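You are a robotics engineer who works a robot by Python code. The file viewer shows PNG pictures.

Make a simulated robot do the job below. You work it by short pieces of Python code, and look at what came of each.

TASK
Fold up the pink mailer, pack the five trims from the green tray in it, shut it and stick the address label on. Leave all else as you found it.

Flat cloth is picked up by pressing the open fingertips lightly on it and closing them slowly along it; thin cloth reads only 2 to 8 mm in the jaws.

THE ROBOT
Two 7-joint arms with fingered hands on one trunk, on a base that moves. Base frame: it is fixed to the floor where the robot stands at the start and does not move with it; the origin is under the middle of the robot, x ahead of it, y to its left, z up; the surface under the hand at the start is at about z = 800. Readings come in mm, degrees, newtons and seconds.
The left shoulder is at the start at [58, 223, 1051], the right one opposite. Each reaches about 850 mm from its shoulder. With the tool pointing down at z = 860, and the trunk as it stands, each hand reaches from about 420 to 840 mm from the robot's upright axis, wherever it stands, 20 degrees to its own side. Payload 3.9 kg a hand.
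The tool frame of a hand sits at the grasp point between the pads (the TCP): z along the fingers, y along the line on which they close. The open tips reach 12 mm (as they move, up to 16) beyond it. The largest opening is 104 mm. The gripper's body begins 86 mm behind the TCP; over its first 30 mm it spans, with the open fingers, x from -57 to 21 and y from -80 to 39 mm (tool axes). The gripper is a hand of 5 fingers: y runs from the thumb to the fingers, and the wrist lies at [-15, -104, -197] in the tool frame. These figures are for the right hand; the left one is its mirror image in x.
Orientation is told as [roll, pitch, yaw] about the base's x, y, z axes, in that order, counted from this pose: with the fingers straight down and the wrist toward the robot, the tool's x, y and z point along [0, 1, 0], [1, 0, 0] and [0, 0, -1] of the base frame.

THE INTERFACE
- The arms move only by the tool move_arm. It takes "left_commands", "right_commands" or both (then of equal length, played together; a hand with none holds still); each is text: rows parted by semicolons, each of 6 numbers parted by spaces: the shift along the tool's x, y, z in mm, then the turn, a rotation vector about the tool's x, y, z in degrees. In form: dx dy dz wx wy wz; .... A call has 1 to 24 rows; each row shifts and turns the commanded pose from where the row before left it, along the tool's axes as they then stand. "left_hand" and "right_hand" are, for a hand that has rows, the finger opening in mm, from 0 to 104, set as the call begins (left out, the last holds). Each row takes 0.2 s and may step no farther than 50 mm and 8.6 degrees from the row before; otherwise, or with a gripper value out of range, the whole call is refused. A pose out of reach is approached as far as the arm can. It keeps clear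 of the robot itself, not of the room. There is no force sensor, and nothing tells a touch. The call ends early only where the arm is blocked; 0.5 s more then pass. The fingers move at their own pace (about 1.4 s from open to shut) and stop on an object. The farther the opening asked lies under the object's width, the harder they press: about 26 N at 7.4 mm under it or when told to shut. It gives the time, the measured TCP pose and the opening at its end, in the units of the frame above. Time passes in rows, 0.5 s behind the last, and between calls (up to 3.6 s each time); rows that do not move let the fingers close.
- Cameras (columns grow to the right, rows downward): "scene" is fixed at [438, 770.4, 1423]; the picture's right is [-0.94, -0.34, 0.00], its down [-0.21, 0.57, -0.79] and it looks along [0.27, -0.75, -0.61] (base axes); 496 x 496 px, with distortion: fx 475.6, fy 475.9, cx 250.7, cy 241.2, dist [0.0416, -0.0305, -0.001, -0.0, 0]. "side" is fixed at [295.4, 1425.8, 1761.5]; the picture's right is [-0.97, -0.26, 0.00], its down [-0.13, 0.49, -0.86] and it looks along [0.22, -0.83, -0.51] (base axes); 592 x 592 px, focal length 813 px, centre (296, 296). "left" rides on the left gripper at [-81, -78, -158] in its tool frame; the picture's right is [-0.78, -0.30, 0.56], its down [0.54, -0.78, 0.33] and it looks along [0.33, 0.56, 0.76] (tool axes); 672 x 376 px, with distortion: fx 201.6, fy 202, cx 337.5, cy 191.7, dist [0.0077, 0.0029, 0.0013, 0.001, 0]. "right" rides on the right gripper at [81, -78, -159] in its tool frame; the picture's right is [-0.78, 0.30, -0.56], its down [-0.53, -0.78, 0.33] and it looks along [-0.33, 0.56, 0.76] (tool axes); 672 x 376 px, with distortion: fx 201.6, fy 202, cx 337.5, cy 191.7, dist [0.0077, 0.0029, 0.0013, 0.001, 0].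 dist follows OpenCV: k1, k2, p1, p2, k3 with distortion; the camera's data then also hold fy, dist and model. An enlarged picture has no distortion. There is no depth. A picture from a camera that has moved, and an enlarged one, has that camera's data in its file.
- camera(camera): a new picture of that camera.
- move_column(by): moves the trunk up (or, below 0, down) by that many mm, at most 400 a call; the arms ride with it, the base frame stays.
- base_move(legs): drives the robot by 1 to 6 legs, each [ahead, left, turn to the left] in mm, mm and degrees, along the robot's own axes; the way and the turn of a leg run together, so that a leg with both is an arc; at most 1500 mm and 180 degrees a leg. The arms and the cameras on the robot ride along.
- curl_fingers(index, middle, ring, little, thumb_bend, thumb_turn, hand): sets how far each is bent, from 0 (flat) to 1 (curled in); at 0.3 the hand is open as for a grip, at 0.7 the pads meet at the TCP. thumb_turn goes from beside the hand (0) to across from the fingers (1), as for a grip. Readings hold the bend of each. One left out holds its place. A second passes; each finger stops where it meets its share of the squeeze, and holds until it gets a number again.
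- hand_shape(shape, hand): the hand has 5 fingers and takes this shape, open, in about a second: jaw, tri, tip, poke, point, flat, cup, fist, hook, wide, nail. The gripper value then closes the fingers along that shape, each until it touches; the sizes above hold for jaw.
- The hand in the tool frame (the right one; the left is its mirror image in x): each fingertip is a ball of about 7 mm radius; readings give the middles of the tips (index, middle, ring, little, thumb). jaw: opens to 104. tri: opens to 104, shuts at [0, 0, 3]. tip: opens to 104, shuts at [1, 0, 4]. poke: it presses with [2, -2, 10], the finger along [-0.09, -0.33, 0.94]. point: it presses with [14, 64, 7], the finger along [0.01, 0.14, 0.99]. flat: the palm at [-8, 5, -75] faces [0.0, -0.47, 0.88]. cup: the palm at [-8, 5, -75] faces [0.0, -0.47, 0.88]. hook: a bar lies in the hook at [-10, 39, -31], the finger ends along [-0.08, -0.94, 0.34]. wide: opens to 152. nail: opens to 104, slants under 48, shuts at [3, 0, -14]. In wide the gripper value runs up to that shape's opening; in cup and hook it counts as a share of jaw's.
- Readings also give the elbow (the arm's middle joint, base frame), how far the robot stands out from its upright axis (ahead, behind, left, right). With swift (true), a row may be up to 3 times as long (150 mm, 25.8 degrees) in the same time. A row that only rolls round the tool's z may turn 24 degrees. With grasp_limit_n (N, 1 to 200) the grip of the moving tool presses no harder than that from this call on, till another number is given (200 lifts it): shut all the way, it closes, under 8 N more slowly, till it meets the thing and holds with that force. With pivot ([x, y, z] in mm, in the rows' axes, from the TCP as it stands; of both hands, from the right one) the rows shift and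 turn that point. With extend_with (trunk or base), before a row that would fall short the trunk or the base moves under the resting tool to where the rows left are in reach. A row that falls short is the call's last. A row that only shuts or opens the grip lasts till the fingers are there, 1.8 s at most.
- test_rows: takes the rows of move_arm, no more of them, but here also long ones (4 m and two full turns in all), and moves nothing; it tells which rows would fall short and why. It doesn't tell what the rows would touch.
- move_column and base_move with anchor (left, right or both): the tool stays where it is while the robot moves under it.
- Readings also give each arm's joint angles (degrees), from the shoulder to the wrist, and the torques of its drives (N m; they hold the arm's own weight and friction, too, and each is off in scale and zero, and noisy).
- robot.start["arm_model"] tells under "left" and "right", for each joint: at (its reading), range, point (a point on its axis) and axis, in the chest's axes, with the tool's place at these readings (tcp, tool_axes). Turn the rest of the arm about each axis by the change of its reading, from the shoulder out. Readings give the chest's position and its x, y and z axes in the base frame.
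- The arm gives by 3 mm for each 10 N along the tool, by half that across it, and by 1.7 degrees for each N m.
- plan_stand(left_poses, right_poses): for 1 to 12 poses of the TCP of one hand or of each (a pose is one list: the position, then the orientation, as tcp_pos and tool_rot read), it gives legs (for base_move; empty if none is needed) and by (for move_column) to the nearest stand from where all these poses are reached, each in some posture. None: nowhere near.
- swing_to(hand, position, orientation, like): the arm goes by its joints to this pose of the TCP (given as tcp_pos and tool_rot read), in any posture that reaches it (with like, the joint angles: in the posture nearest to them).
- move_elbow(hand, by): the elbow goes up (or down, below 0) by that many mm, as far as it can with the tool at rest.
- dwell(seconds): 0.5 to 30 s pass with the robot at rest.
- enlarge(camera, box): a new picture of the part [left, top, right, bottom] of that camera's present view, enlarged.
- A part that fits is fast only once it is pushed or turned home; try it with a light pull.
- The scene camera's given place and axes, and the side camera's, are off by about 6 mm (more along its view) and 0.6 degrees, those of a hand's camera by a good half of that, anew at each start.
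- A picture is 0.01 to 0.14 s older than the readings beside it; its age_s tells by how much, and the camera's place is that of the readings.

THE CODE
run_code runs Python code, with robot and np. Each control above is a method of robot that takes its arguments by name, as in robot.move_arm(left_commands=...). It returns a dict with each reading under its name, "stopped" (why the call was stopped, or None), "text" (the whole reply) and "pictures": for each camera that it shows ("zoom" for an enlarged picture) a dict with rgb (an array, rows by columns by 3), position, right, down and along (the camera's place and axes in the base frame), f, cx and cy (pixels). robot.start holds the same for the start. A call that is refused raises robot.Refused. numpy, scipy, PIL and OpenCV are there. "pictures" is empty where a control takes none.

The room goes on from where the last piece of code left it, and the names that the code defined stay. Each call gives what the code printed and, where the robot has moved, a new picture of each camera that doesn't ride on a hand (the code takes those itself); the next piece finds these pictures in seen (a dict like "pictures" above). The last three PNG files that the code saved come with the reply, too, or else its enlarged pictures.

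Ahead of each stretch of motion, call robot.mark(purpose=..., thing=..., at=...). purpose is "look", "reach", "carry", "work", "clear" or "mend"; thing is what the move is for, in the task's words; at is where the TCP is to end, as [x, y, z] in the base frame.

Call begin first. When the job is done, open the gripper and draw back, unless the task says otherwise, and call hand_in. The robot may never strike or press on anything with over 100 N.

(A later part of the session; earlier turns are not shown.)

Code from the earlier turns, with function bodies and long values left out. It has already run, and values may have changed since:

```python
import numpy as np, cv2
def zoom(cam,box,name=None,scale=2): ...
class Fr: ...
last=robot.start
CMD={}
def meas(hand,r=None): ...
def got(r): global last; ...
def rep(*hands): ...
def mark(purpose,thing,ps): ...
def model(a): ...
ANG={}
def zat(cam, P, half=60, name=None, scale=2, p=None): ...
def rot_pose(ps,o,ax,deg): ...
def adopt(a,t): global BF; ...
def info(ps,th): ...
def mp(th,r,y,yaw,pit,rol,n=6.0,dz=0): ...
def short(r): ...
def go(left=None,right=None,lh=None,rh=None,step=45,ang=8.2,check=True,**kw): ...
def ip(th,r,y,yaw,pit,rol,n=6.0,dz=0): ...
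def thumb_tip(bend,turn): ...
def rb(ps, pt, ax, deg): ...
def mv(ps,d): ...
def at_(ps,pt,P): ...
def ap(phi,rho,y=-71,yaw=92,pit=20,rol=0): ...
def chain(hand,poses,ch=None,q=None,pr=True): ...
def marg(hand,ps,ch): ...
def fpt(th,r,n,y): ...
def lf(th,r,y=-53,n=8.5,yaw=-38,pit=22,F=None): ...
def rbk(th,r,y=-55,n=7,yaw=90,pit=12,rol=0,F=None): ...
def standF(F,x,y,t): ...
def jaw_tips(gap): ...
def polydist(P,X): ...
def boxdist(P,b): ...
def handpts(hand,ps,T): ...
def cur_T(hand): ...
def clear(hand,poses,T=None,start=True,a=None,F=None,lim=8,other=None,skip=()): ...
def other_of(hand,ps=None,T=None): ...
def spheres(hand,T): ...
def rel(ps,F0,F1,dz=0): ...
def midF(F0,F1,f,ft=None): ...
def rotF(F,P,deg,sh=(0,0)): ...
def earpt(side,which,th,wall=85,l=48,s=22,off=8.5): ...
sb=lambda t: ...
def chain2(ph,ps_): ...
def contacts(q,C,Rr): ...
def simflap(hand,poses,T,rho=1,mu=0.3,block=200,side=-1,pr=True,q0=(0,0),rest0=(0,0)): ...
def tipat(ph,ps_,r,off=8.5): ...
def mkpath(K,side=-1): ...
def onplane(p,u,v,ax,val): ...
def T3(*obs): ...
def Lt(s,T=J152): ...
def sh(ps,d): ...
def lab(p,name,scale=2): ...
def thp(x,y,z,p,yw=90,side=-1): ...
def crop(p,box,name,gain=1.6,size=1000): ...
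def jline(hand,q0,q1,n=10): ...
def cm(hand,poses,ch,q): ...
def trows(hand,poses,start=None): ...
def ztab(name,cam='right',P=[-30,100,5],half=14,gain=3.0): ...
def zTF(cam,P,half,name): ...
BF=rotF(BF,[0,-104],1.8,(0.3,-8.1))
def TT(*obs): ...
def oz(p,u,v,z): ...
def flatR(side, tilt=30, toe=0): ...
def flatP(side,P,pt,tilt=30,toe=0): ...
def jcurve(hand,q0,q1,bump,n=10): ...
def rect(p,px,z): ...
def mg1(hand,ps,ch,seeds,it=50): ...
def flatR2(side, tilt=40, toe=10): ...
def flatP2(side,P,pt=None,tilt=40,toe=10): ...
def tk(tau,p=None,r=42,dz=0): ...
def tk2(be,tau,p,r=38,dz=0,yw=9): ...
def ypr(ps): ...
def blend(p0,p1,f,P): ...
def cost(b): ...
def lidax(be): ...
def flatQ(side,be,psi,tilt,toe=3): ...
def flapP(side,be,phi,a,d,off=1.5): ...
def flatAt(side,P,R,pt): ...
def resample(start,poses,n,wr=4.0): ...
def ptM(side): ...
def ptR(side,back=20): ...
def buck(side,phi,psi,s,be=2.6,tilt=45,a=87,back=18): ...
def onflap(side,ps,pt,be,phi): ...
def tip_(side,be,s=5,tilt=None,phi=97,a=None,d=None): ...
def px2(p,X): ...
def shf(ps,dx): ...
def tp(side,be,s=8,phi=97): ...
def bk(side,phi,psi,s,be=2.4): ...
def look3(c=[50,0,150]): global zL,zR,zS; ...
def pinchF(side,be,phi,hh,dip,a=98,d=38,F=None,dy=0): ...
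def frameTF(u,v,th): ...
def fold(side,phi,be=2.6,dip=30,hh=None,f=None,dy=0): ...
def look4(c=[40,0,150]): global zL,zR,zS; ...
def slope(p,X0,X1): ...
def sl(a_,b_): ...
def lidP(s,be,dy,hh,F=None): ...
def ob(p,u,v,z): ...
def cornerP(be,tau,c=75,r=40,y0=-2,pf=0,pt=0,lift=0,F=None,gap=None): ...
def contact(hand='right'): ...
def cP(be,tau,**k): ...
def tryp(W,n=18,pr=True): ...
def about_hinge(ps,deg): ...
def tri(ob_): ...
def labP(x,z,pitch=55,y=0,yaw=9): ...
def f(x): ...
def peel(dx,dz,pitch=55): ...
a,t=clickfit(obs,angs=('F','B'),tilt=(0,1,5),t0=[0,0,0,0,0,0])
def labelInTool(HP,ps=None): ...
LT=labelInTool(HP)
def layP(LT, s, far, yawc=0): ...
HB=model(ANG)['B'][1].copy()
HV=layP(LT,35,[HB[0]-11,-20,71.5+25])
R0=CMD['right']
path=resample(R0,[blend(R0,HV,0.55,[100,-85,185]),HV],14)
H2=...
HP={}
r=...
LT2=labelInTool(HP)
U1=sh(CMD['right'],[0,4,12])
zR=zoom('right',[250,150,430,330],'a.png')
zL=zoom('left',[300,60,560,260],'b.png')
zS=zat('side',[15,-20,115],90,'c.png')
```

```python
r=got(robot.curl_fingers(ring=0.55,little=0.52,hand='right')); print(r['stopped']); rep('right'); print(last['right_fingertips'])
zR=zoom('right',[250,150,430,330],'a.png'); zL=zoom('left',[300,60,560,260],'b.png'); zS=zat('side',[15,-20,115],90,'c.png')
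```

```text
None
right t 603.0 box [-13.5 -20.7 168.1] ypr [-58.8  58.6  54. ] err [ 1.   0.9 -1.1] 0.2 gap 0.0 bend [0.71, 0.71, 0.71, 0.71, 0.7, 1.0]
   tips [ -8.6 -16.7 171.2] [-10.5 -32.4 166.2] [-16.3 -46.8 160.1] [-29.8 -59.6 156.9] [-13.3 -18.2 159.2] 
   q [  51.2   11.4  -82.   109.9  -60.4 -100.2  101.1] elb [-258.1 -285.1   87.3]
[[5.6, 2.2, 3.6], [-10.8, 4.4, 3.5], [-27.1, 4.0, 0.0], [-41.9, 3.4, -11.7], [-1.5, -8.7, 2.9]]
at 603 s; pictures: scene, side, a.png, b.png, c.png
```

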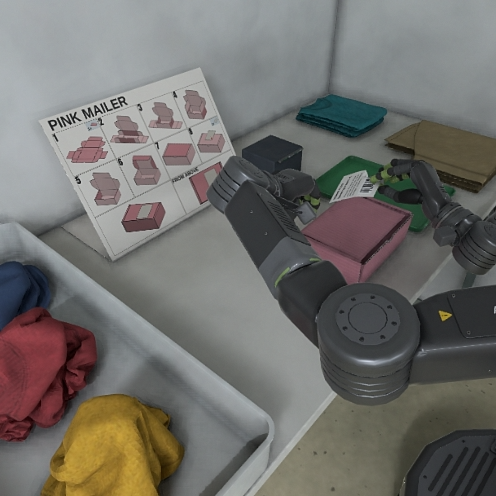

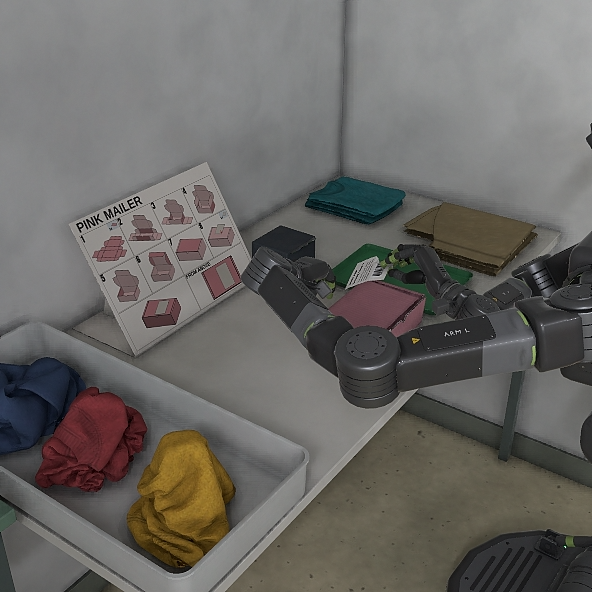

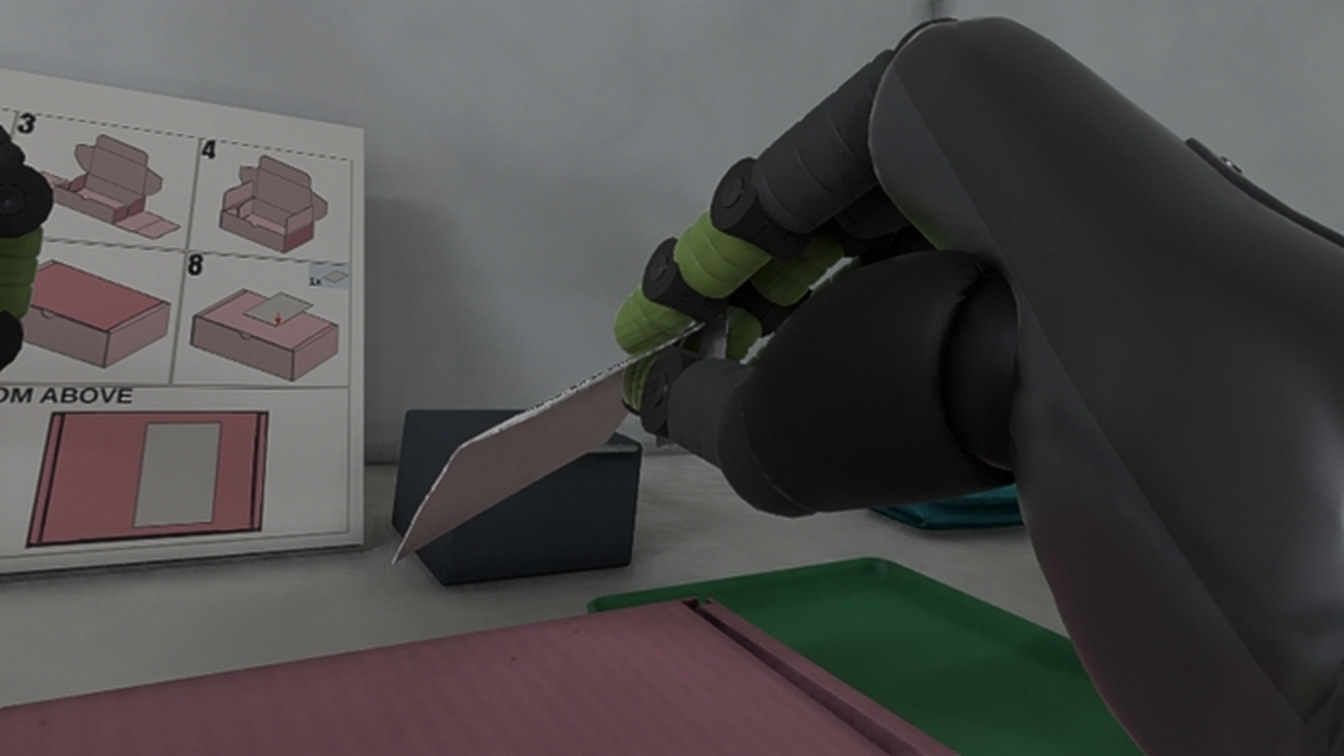

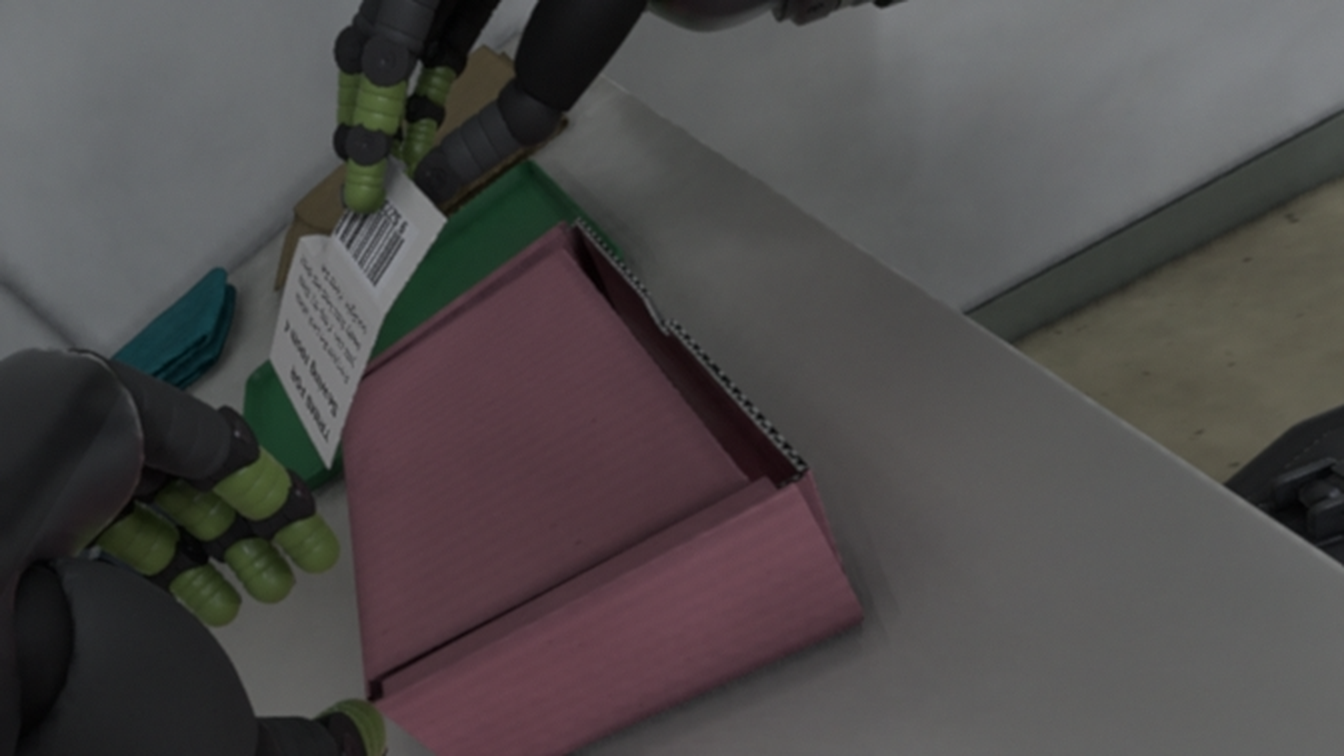

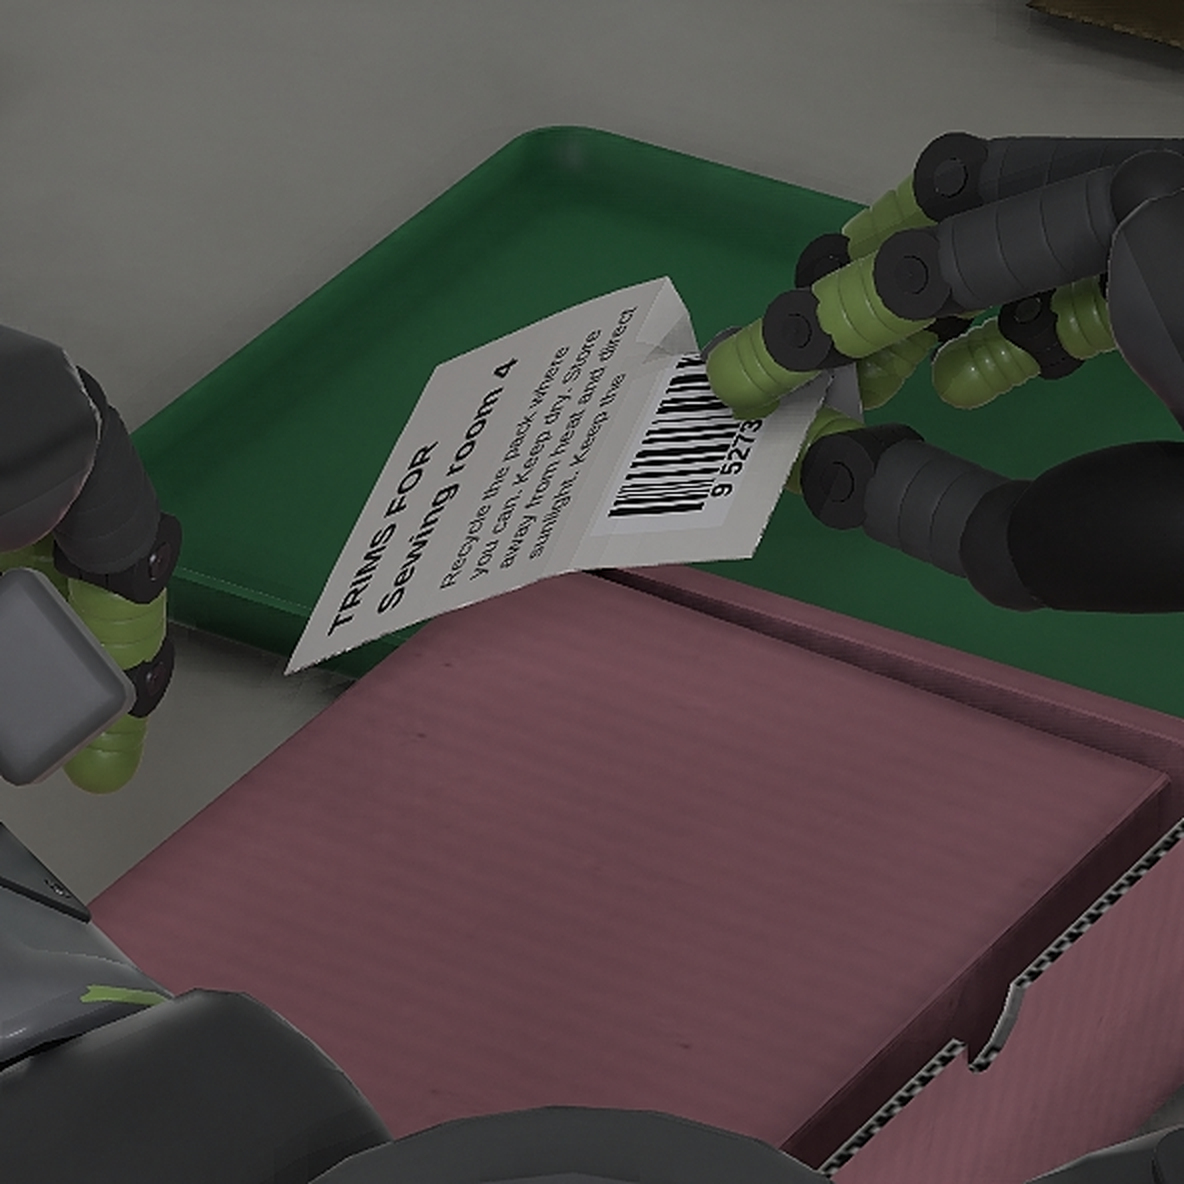

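```python
H3={'FL':[(zS,751,558),(zL,446,218)],'BL':[(zR,393,562),(zS,286,674),(zL,329,467)],'BR':[(zR,607,440),(zS,437,366),(zL,271,357)],'midL':[(zS,570,571),(zL,386,312)],'midR':[(zS,667,276),(zL,301,236)]}
HP={}
for k,o in H3.items():
    X,r=tri(o); HP[k]=X; print(k,BF.l(X).round(1),r.round(1))
print(np.linalg.norm(HP['BL']-HP['BR']),np.linalg.norm(HP['BL']-HP['FL']),np.linalg.norm(HP['BL']-HP['midL']),np.linalg.norm(HP['BR']-HP['midR']))
X,r=tri([(zS,745,385),(zL,364,192),(zR,645,322)]); print('index',BF.l(X).round(1),r.round(1))
for k,o in {'lid1':[(zS,1166,777),(zL,560,246)],'lid0':[(zR,684,602),(zL,345,392)]}.items():
    X,r=tri(o); print(k,BF.l(X).round(1),r.round(1))
print('hinge by side cam',ob(zS,92,905,70.8),ob(zS,345,690,70.8),ob(zS,470,588,70.8),'front',ob(zS,1166,777,67),ob(zS,782,1145,67))
print('hinge by left cam',ob(zL,366,682,70.8),ob(zL,346,480,70.8),'front',ob(zL,560,246,67),ob(zL,748,483,67))
LT=labelInTool(HP)
```

```text
FL [-30.7  14.1 154.1] [0.4 0.4]
BL [63.6  7.4 97. ] [1.  1.5 0.9]
BR [ 74.  -62.7 124.6] [1.4 1.8 0.6]
midL [  4.6  12.  139.4] [0.1 0.1]
midR [ 25.3 -58.6 160.5] [0.4 0.4]
76.05226166361018 110.43377368322399 72.80207860051864 60.64867537894975
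index [-11.9 -15.6 169.2] [1.2 1.2 0.3]
lid1 [-61.1 -99.2  65.4] [0.3 0.3]
lid0 [ 69.1 -95.3  70.5] [0.1 0.1]
hinge by side cam [73.  54.7 70.8] [ 74.  -35.8  70.8] [ 73.7 -81.7  70.8] front [-62.5 -96.2  67. ] [-62.4  52.1  67. ]
hinge by left cam [73.5 99.4 70.8] [ 73.8 -18.4  70.8] front [-60.9 -96.6  67. ] [-61.   97.2  67. ]
at 603 s; pictures: none, as the robot has not moved
```

```python
def rotw(ps,P,ax,deg): return rot_pose(ps,P,np.array(ax,float)/np.linalg.norm(ax),deg)
ax=HP['BL']-HP['FL']; ax/=np.linalg.norm(ax)
ps=rotw(CMD['right'],HP['BL'],ax,9); ps=rotw(ps,HP['BL'],[0,0,1],4)
dv=BF.w([61.5,17.5,97])-HP['BL']; V1=(ps[0]+dv,ps[1]); V2=sh(V1,[0,0,-18])
err=meas('right')[0]-CMD['right'][0]
for V in (V1,V2): print(BF.l(V[0]).round(1),{k:BF.l(V[0]+err+V[1]@LT[k]).round().tolist() for k in LT})
low=(BF.w([-31,BF.l(V2[0])[1],102]),V2[1]); clear('right',[V1,V2,low],lim=20,other=other_of('left'))
r=trows('right',[V1,V2,sh(low,[0,0,20]),low])
if 'every row' in r['text']:
    mark('carry','address label',V2)
    print(go(right=[V1,V2],step=6,ang=3)); rep('right'); print(last['right_fingertips'])
    zR=zoom('right',[250,150,430,330],'a.png'); zL=zoom('left',[300,60,560,260],'b.png'); zS=zat('side',[15,-20,115],90,'c.png')
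```

```text
[-17.3 -20.  164.4] {'FL': [-33.0, 17.0, 154.0], 'BL': [61.0, 17.0, 97.0], 'BR': [71.0, -56.0, 115.0], 'midL': [2.0, 17.0, 139.0], 'midR': [22.0, -56.0, 151.0]}
[-17.3 -20.  146.4] {'FL': [-33.0, 17.0, 136.0], 'BL': [61.0, 17.0, 79.0], 'BR': [71.0, -56.0, 97.0], 'midL': [2.0, 17.0, 121.0], 'midR': [22.0, -56.0, 133.0]}
  r 0 [-17. -20. 164.] {}
  r 1 [-17. -20. 146.] {}
  r 2 [-31. -20. 102.] {'lid': (10, 'little'), 'F': (16, 'thumb'), 'T': (14, 'little')}
every row is in reach
right fingertips at the last pose, as now bent (base frame): [[472.0, -51.0, 903.0], [465.0, -64.0, 896.0], [455.0, -75.0, 888.0], [438.0, -83.0, 884.0], [468.0, -50.0, 892.0]]
True
right t 604.6 box [-16.7 -21.2 145.2] ypr [-64.8  51.9  60.6] err [ 0.6 -1.2 -1.2] 0.1 gap 0.0 bend [0.71, 0.71, 0.71, 0.71, 0.7, 1.0]
   tips [-11.8 -17.7 148.9] [-13.9 -32.5 141.8] [-19.8 -45.9 133.8] [-33.3 -58.1 128.9] [-16.5 -17.5 136.7] 
   q [  47.1   10.   -80.8  107.   -62.5 -100.5  109.2] elb [-276.4 -275.1   71.6]
[[5.6, 2.2, 3.6], [-10.8, 4.4, 3.5], [-27.1, 4.0, 0.0], [-41.9, 3.4, -11.7], [-1.5, -8.7, 2.9]]
at 605 s; pictures: scene, side, a.png, b.png, c.png
```

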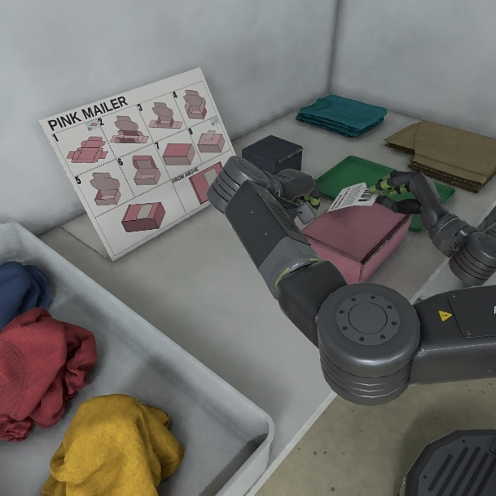

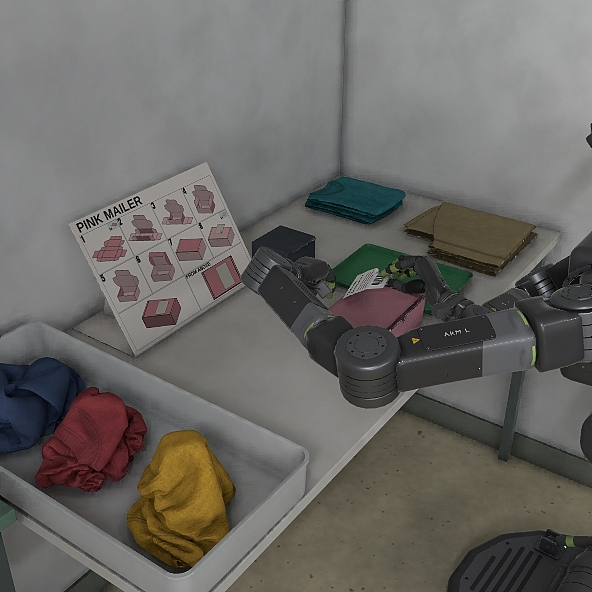

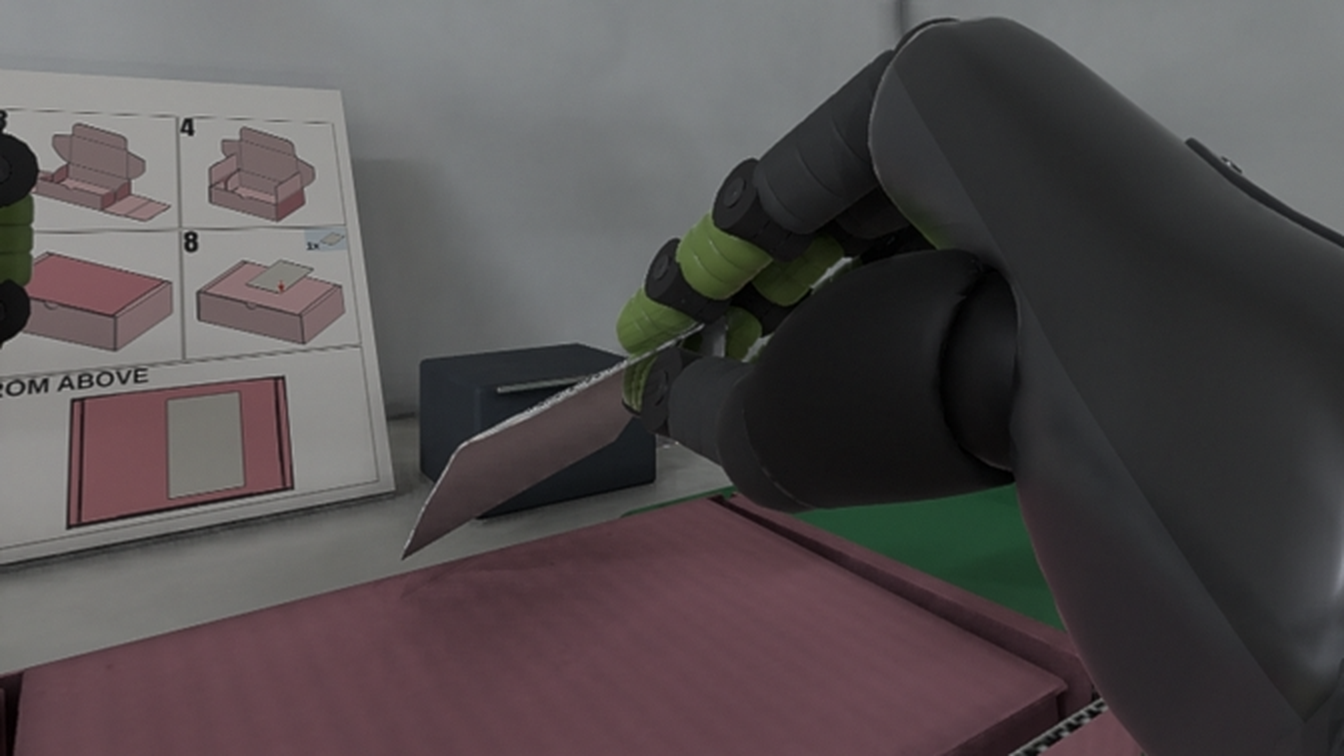

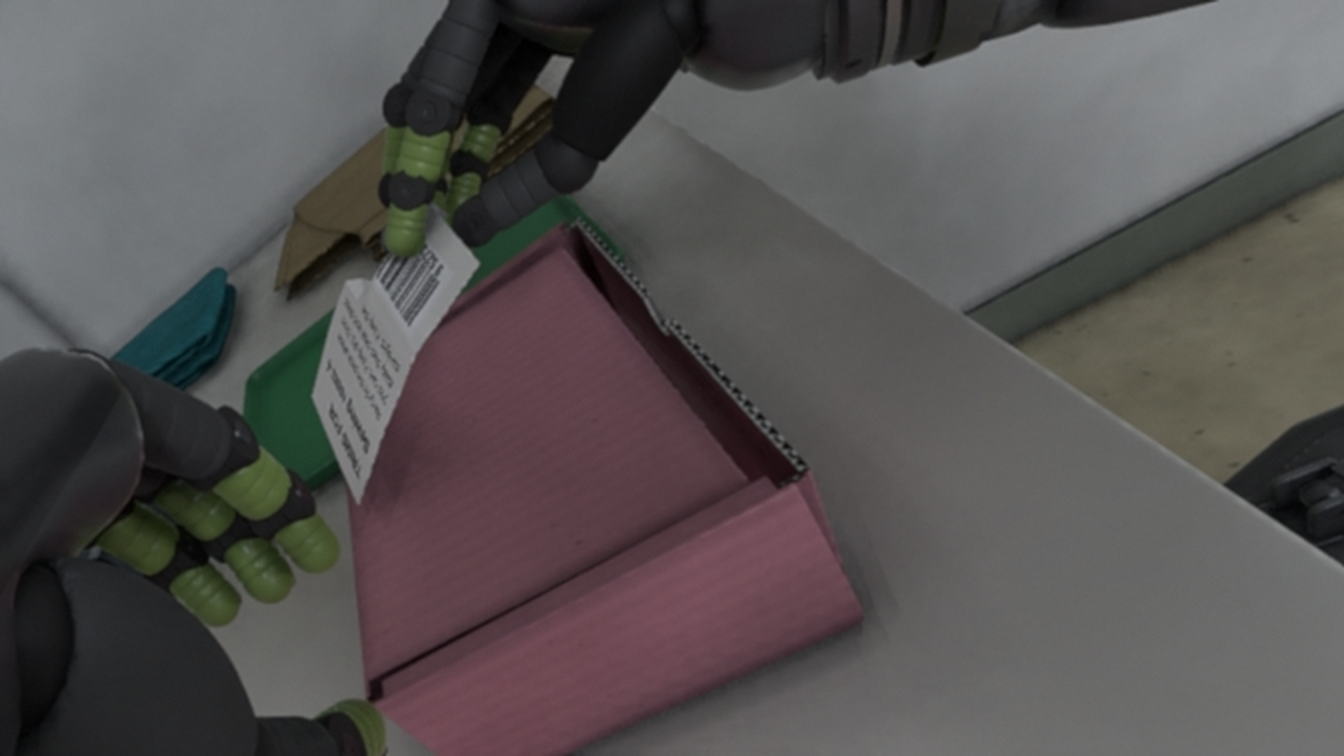

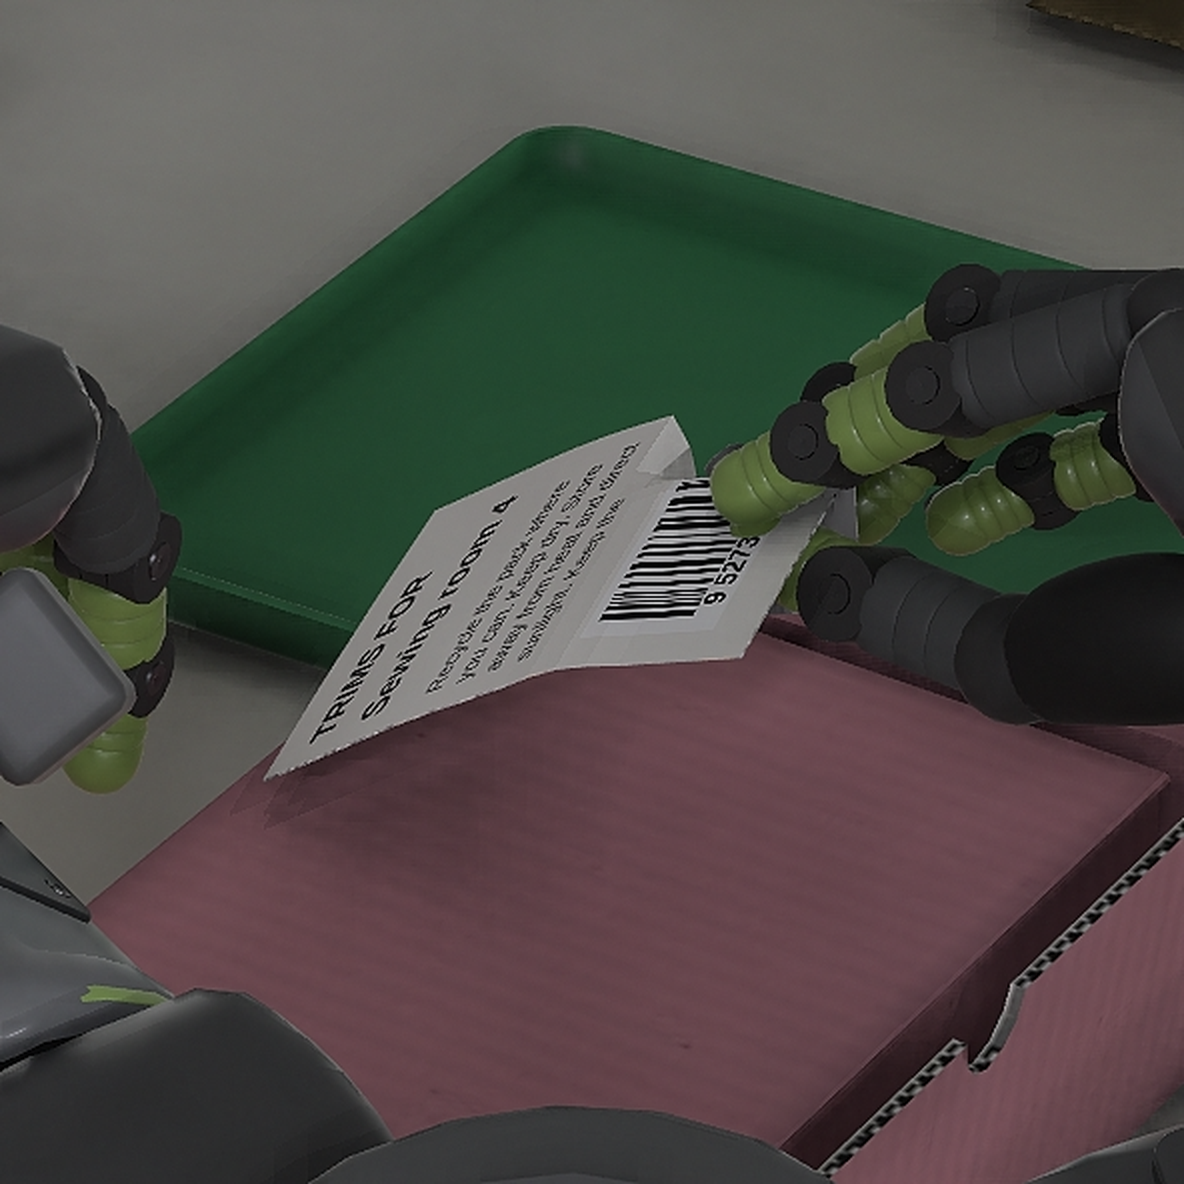

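```python
H4={'FL':[(zS,744,657),(zL,479,264)],'BL':[(zR,402,560),(zS,264,780),(zL,358,504)],'BR':[(zR,616,438),(zS,436,510),(zL,312,397)],'midL':[(zS,555,669),(zL,417,354)],'midR':[(zS,671,416),(zL,346,281)]}
HP={}
for k,o in H4.items():
    X,r=tri(o); HP[k]=X; print(k,BF.l(X).round(1),r.round(1))
print(np.linalg.norm(HP['BL']-HP['BR']),np.linalg.norm(HP['BL']-HP['FL']))
b=HP['BL']-HP['BR']; a_=HP['BL']-HP['midL']; print('far edge',(b@BF.R).round(1),'left edge',(a_@BF.R).round(1))
```

```text
FL [-30.6  14.  134.2] [0.1 0.1]
BL [64.  12.9 77.2] [1.1 1.7 0.9]
BR [ 72.1 -61.1  96. ] [1.2 1.9 0.8]
midL [  5.3  14.  120.1] [0.5 0.5]
midR [ 23.1 -59.5 132.3] [0.2 0.2]
76.8009203610159 110.51212595707104
far edge [ -8.1  74.  -18.7] left edge [ 58.7  -1.1 -42.9]
at 605 s; pictures: none, as the robot has not moved
```

```python
V3=sh(CMD['right'],[-3,4.5,-5]); V4=sh(V3,[-6,0.5,-13]); V5=sh(V3,[-11,1,-26])
mark('carry','address label',V5)
print(go(right=[V3,V4,V5],step=4)); rep('right')
zR=zoom('right',[250,150,430,330],'a.png'); zL=zoom('left',[300,60,560,260],'b.png'); zS=zat('side',[15,-20,115],90,'c.png')
```

```text
True
right t 607.0 box [-30.6 -15.6 114. ] ypr [-64.9  52.1  60.6] err [ 0.7 -1.1 -1.4] 0.2 gap 0.0 bend [0.71, 0.71, 0.71, 0.71, 0.7, 1.0]
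   tips [-25.7 -12.1 117.6] [-27.7 -27.  110.6] [-33.7 -40.3 102.7] [-47.3 -52.5  97.8] [-30.3 -12.  105.5] 
   q [ 41.9   9.3 -81.1 104.6 -67.5 -99.2 111.5] elb [-298.9 -271.    51.1]
at 607 s; pictures: scene, side, a.png, b.png, c.png
```

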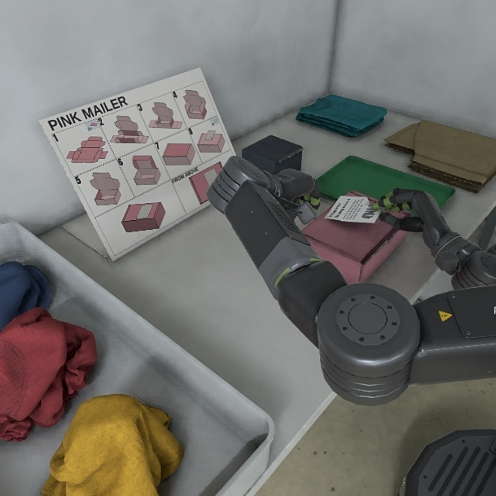

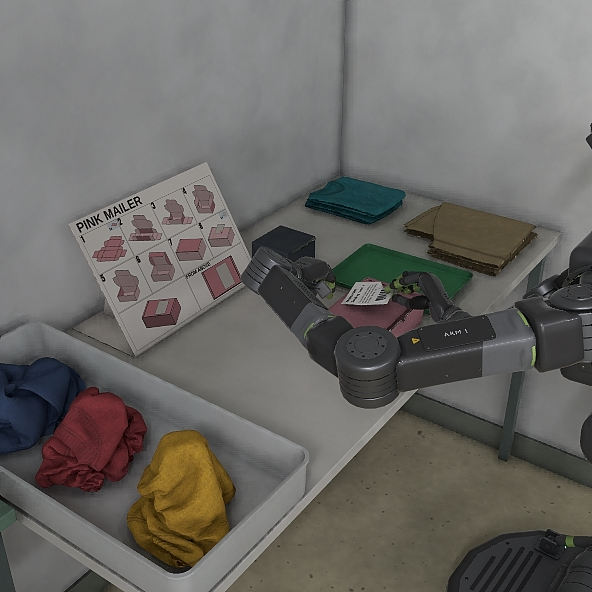

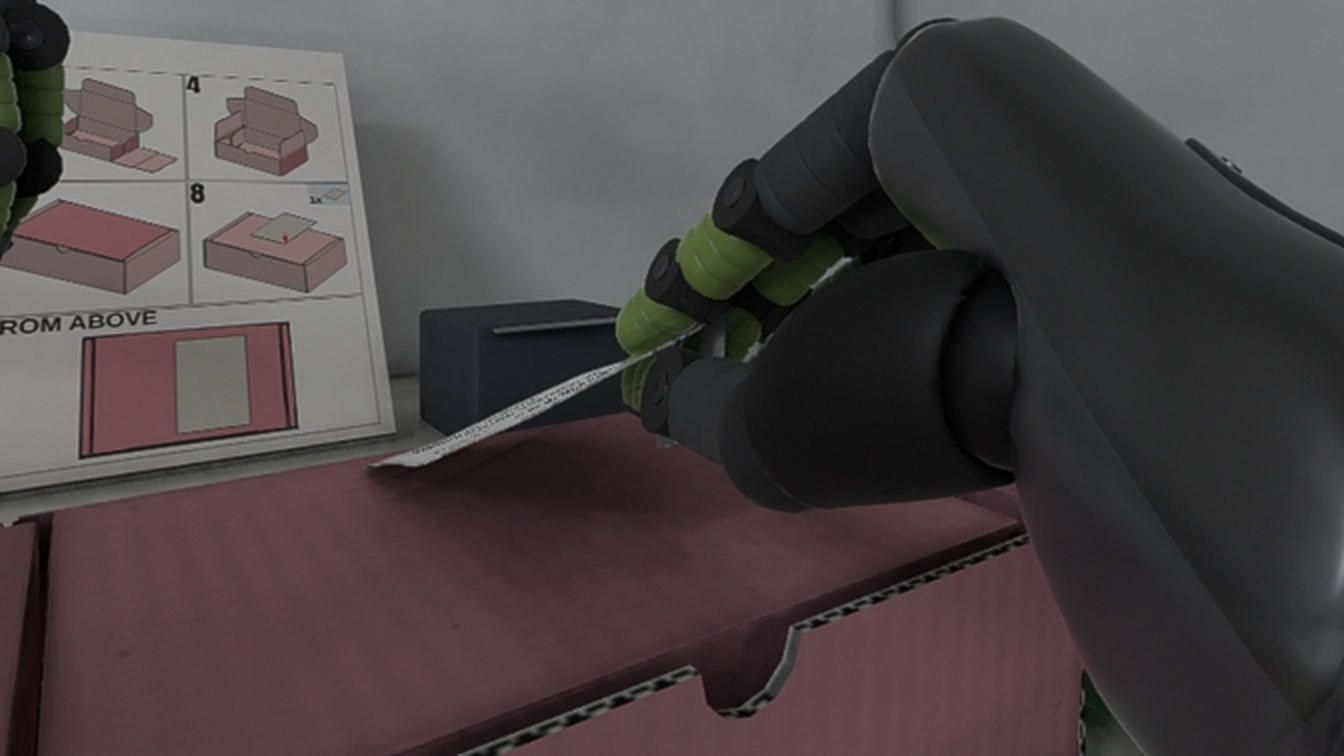

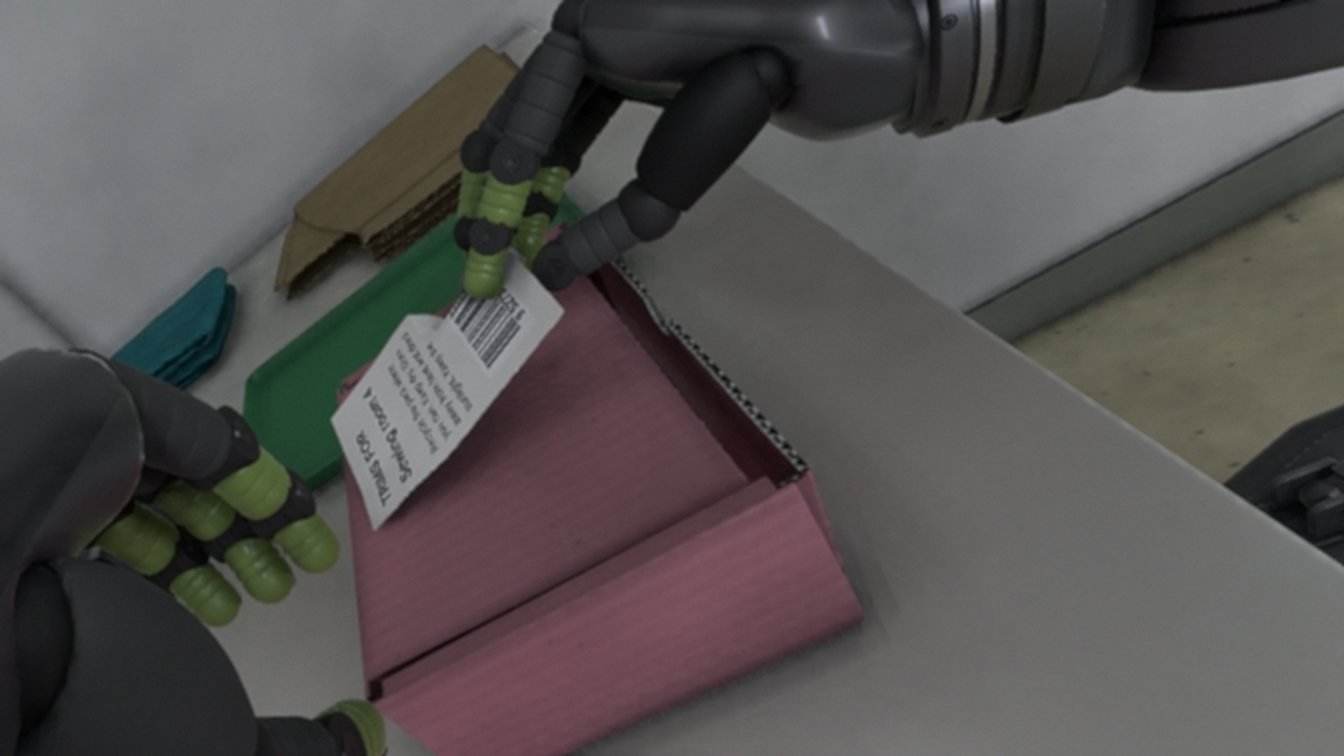

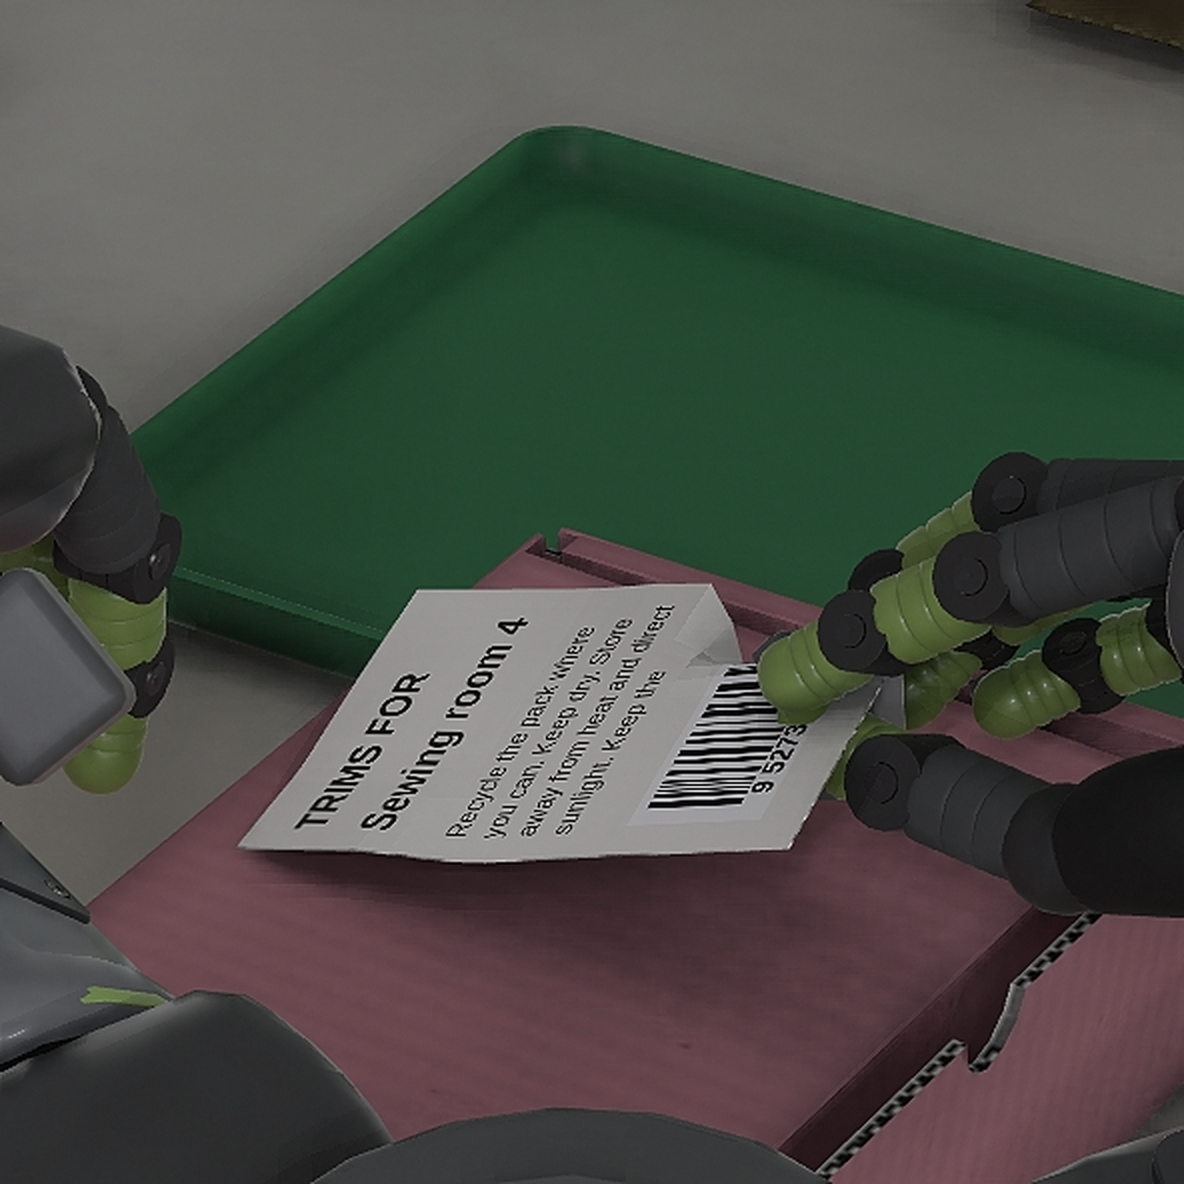

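```python
H5={'FL':[(zS,791,848),(zL,565,312)],'BL':[(zR,368,467),(zS,238,847),(zL,375,529)],'BR':[(zS,417,590),(zL,331,420)],'midR':[(zS,711,584),(zL,408,314)]}
HP={}
for k,o in H5.items():
    X,r=tri(o); HP[k]=X; print(k,BF.l(X).round(1),r.round(1))
print(np.linalg.norm(HP['BL']-HP['BR']),np.linalg.norm(HP['BL']-HP['FL']))
b=HP['BL']-HP['BR']; a_=HP['BL']-HP['FL']; print('far edge',(b@BF.R).round(1),'left edge',(a_@BF.R).round(1))
```

```text
FL [-45.3  21.1 104.1] [0.6 0.6]
BL [61.7 25.1 71.1] [0.3 0.9 1.2]
BR [ 75.3 -64.3  77.7] [0.3 0.3]
midR [  9.8 -53.  104.8] [0.1 0.1]
90.65393888855137 111.99862215488855
far edge [-13.6  89.4  -6.6] left edge [107.   4. -33.]
at 607 s; pictures: none, as the robot has not moved
```

```python
ps=rotw(CMD['right'],CMD['right'][0],[0,0,1],-2.5); V6=sh(ps,[-4,-5.5,-13])
clear('right',[V6],lim=20,other=other_of('left'))
mark('carry','address label',V6)
print(go(right=[V6],step=4)); rep('right')
zR=zoom('right',[250,150,430,330],'a.png'); zL=zoom('left',[300,60,560,260],'b.png'); zS=zat('side',[15,-20,115],90,'c.png')
```

```text
r 0 [-35. -20. 102.] {'lid': (10, 'little'), 'T': (12, 'little'), 'F': (16, 'thumb')}
True
right t 608.2 box [-34.7 -18.2 100.8] ypr [-67.1  52.   60.3] err [ 0.6  1.8 -1.6] 0.1 gap 0.0 bend [0.71, 0.71, 0.71, 0.71, 0.7, 1.0]
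   tips [-29.6 -14.9 104.4] [-32.3 -29.6  97.4] [-38.9 -42.8  89.5] [-53.  -54.4  84.6] [-34.3 -14.5  92.3] 
   q [  39.3    8.4  -80.4  102.5  -70.2 -100.2  111.8] elb [-312.4 -264.9   38.9]
at 608 s; pictures: scene, side, a.png, b.png, c.png
```

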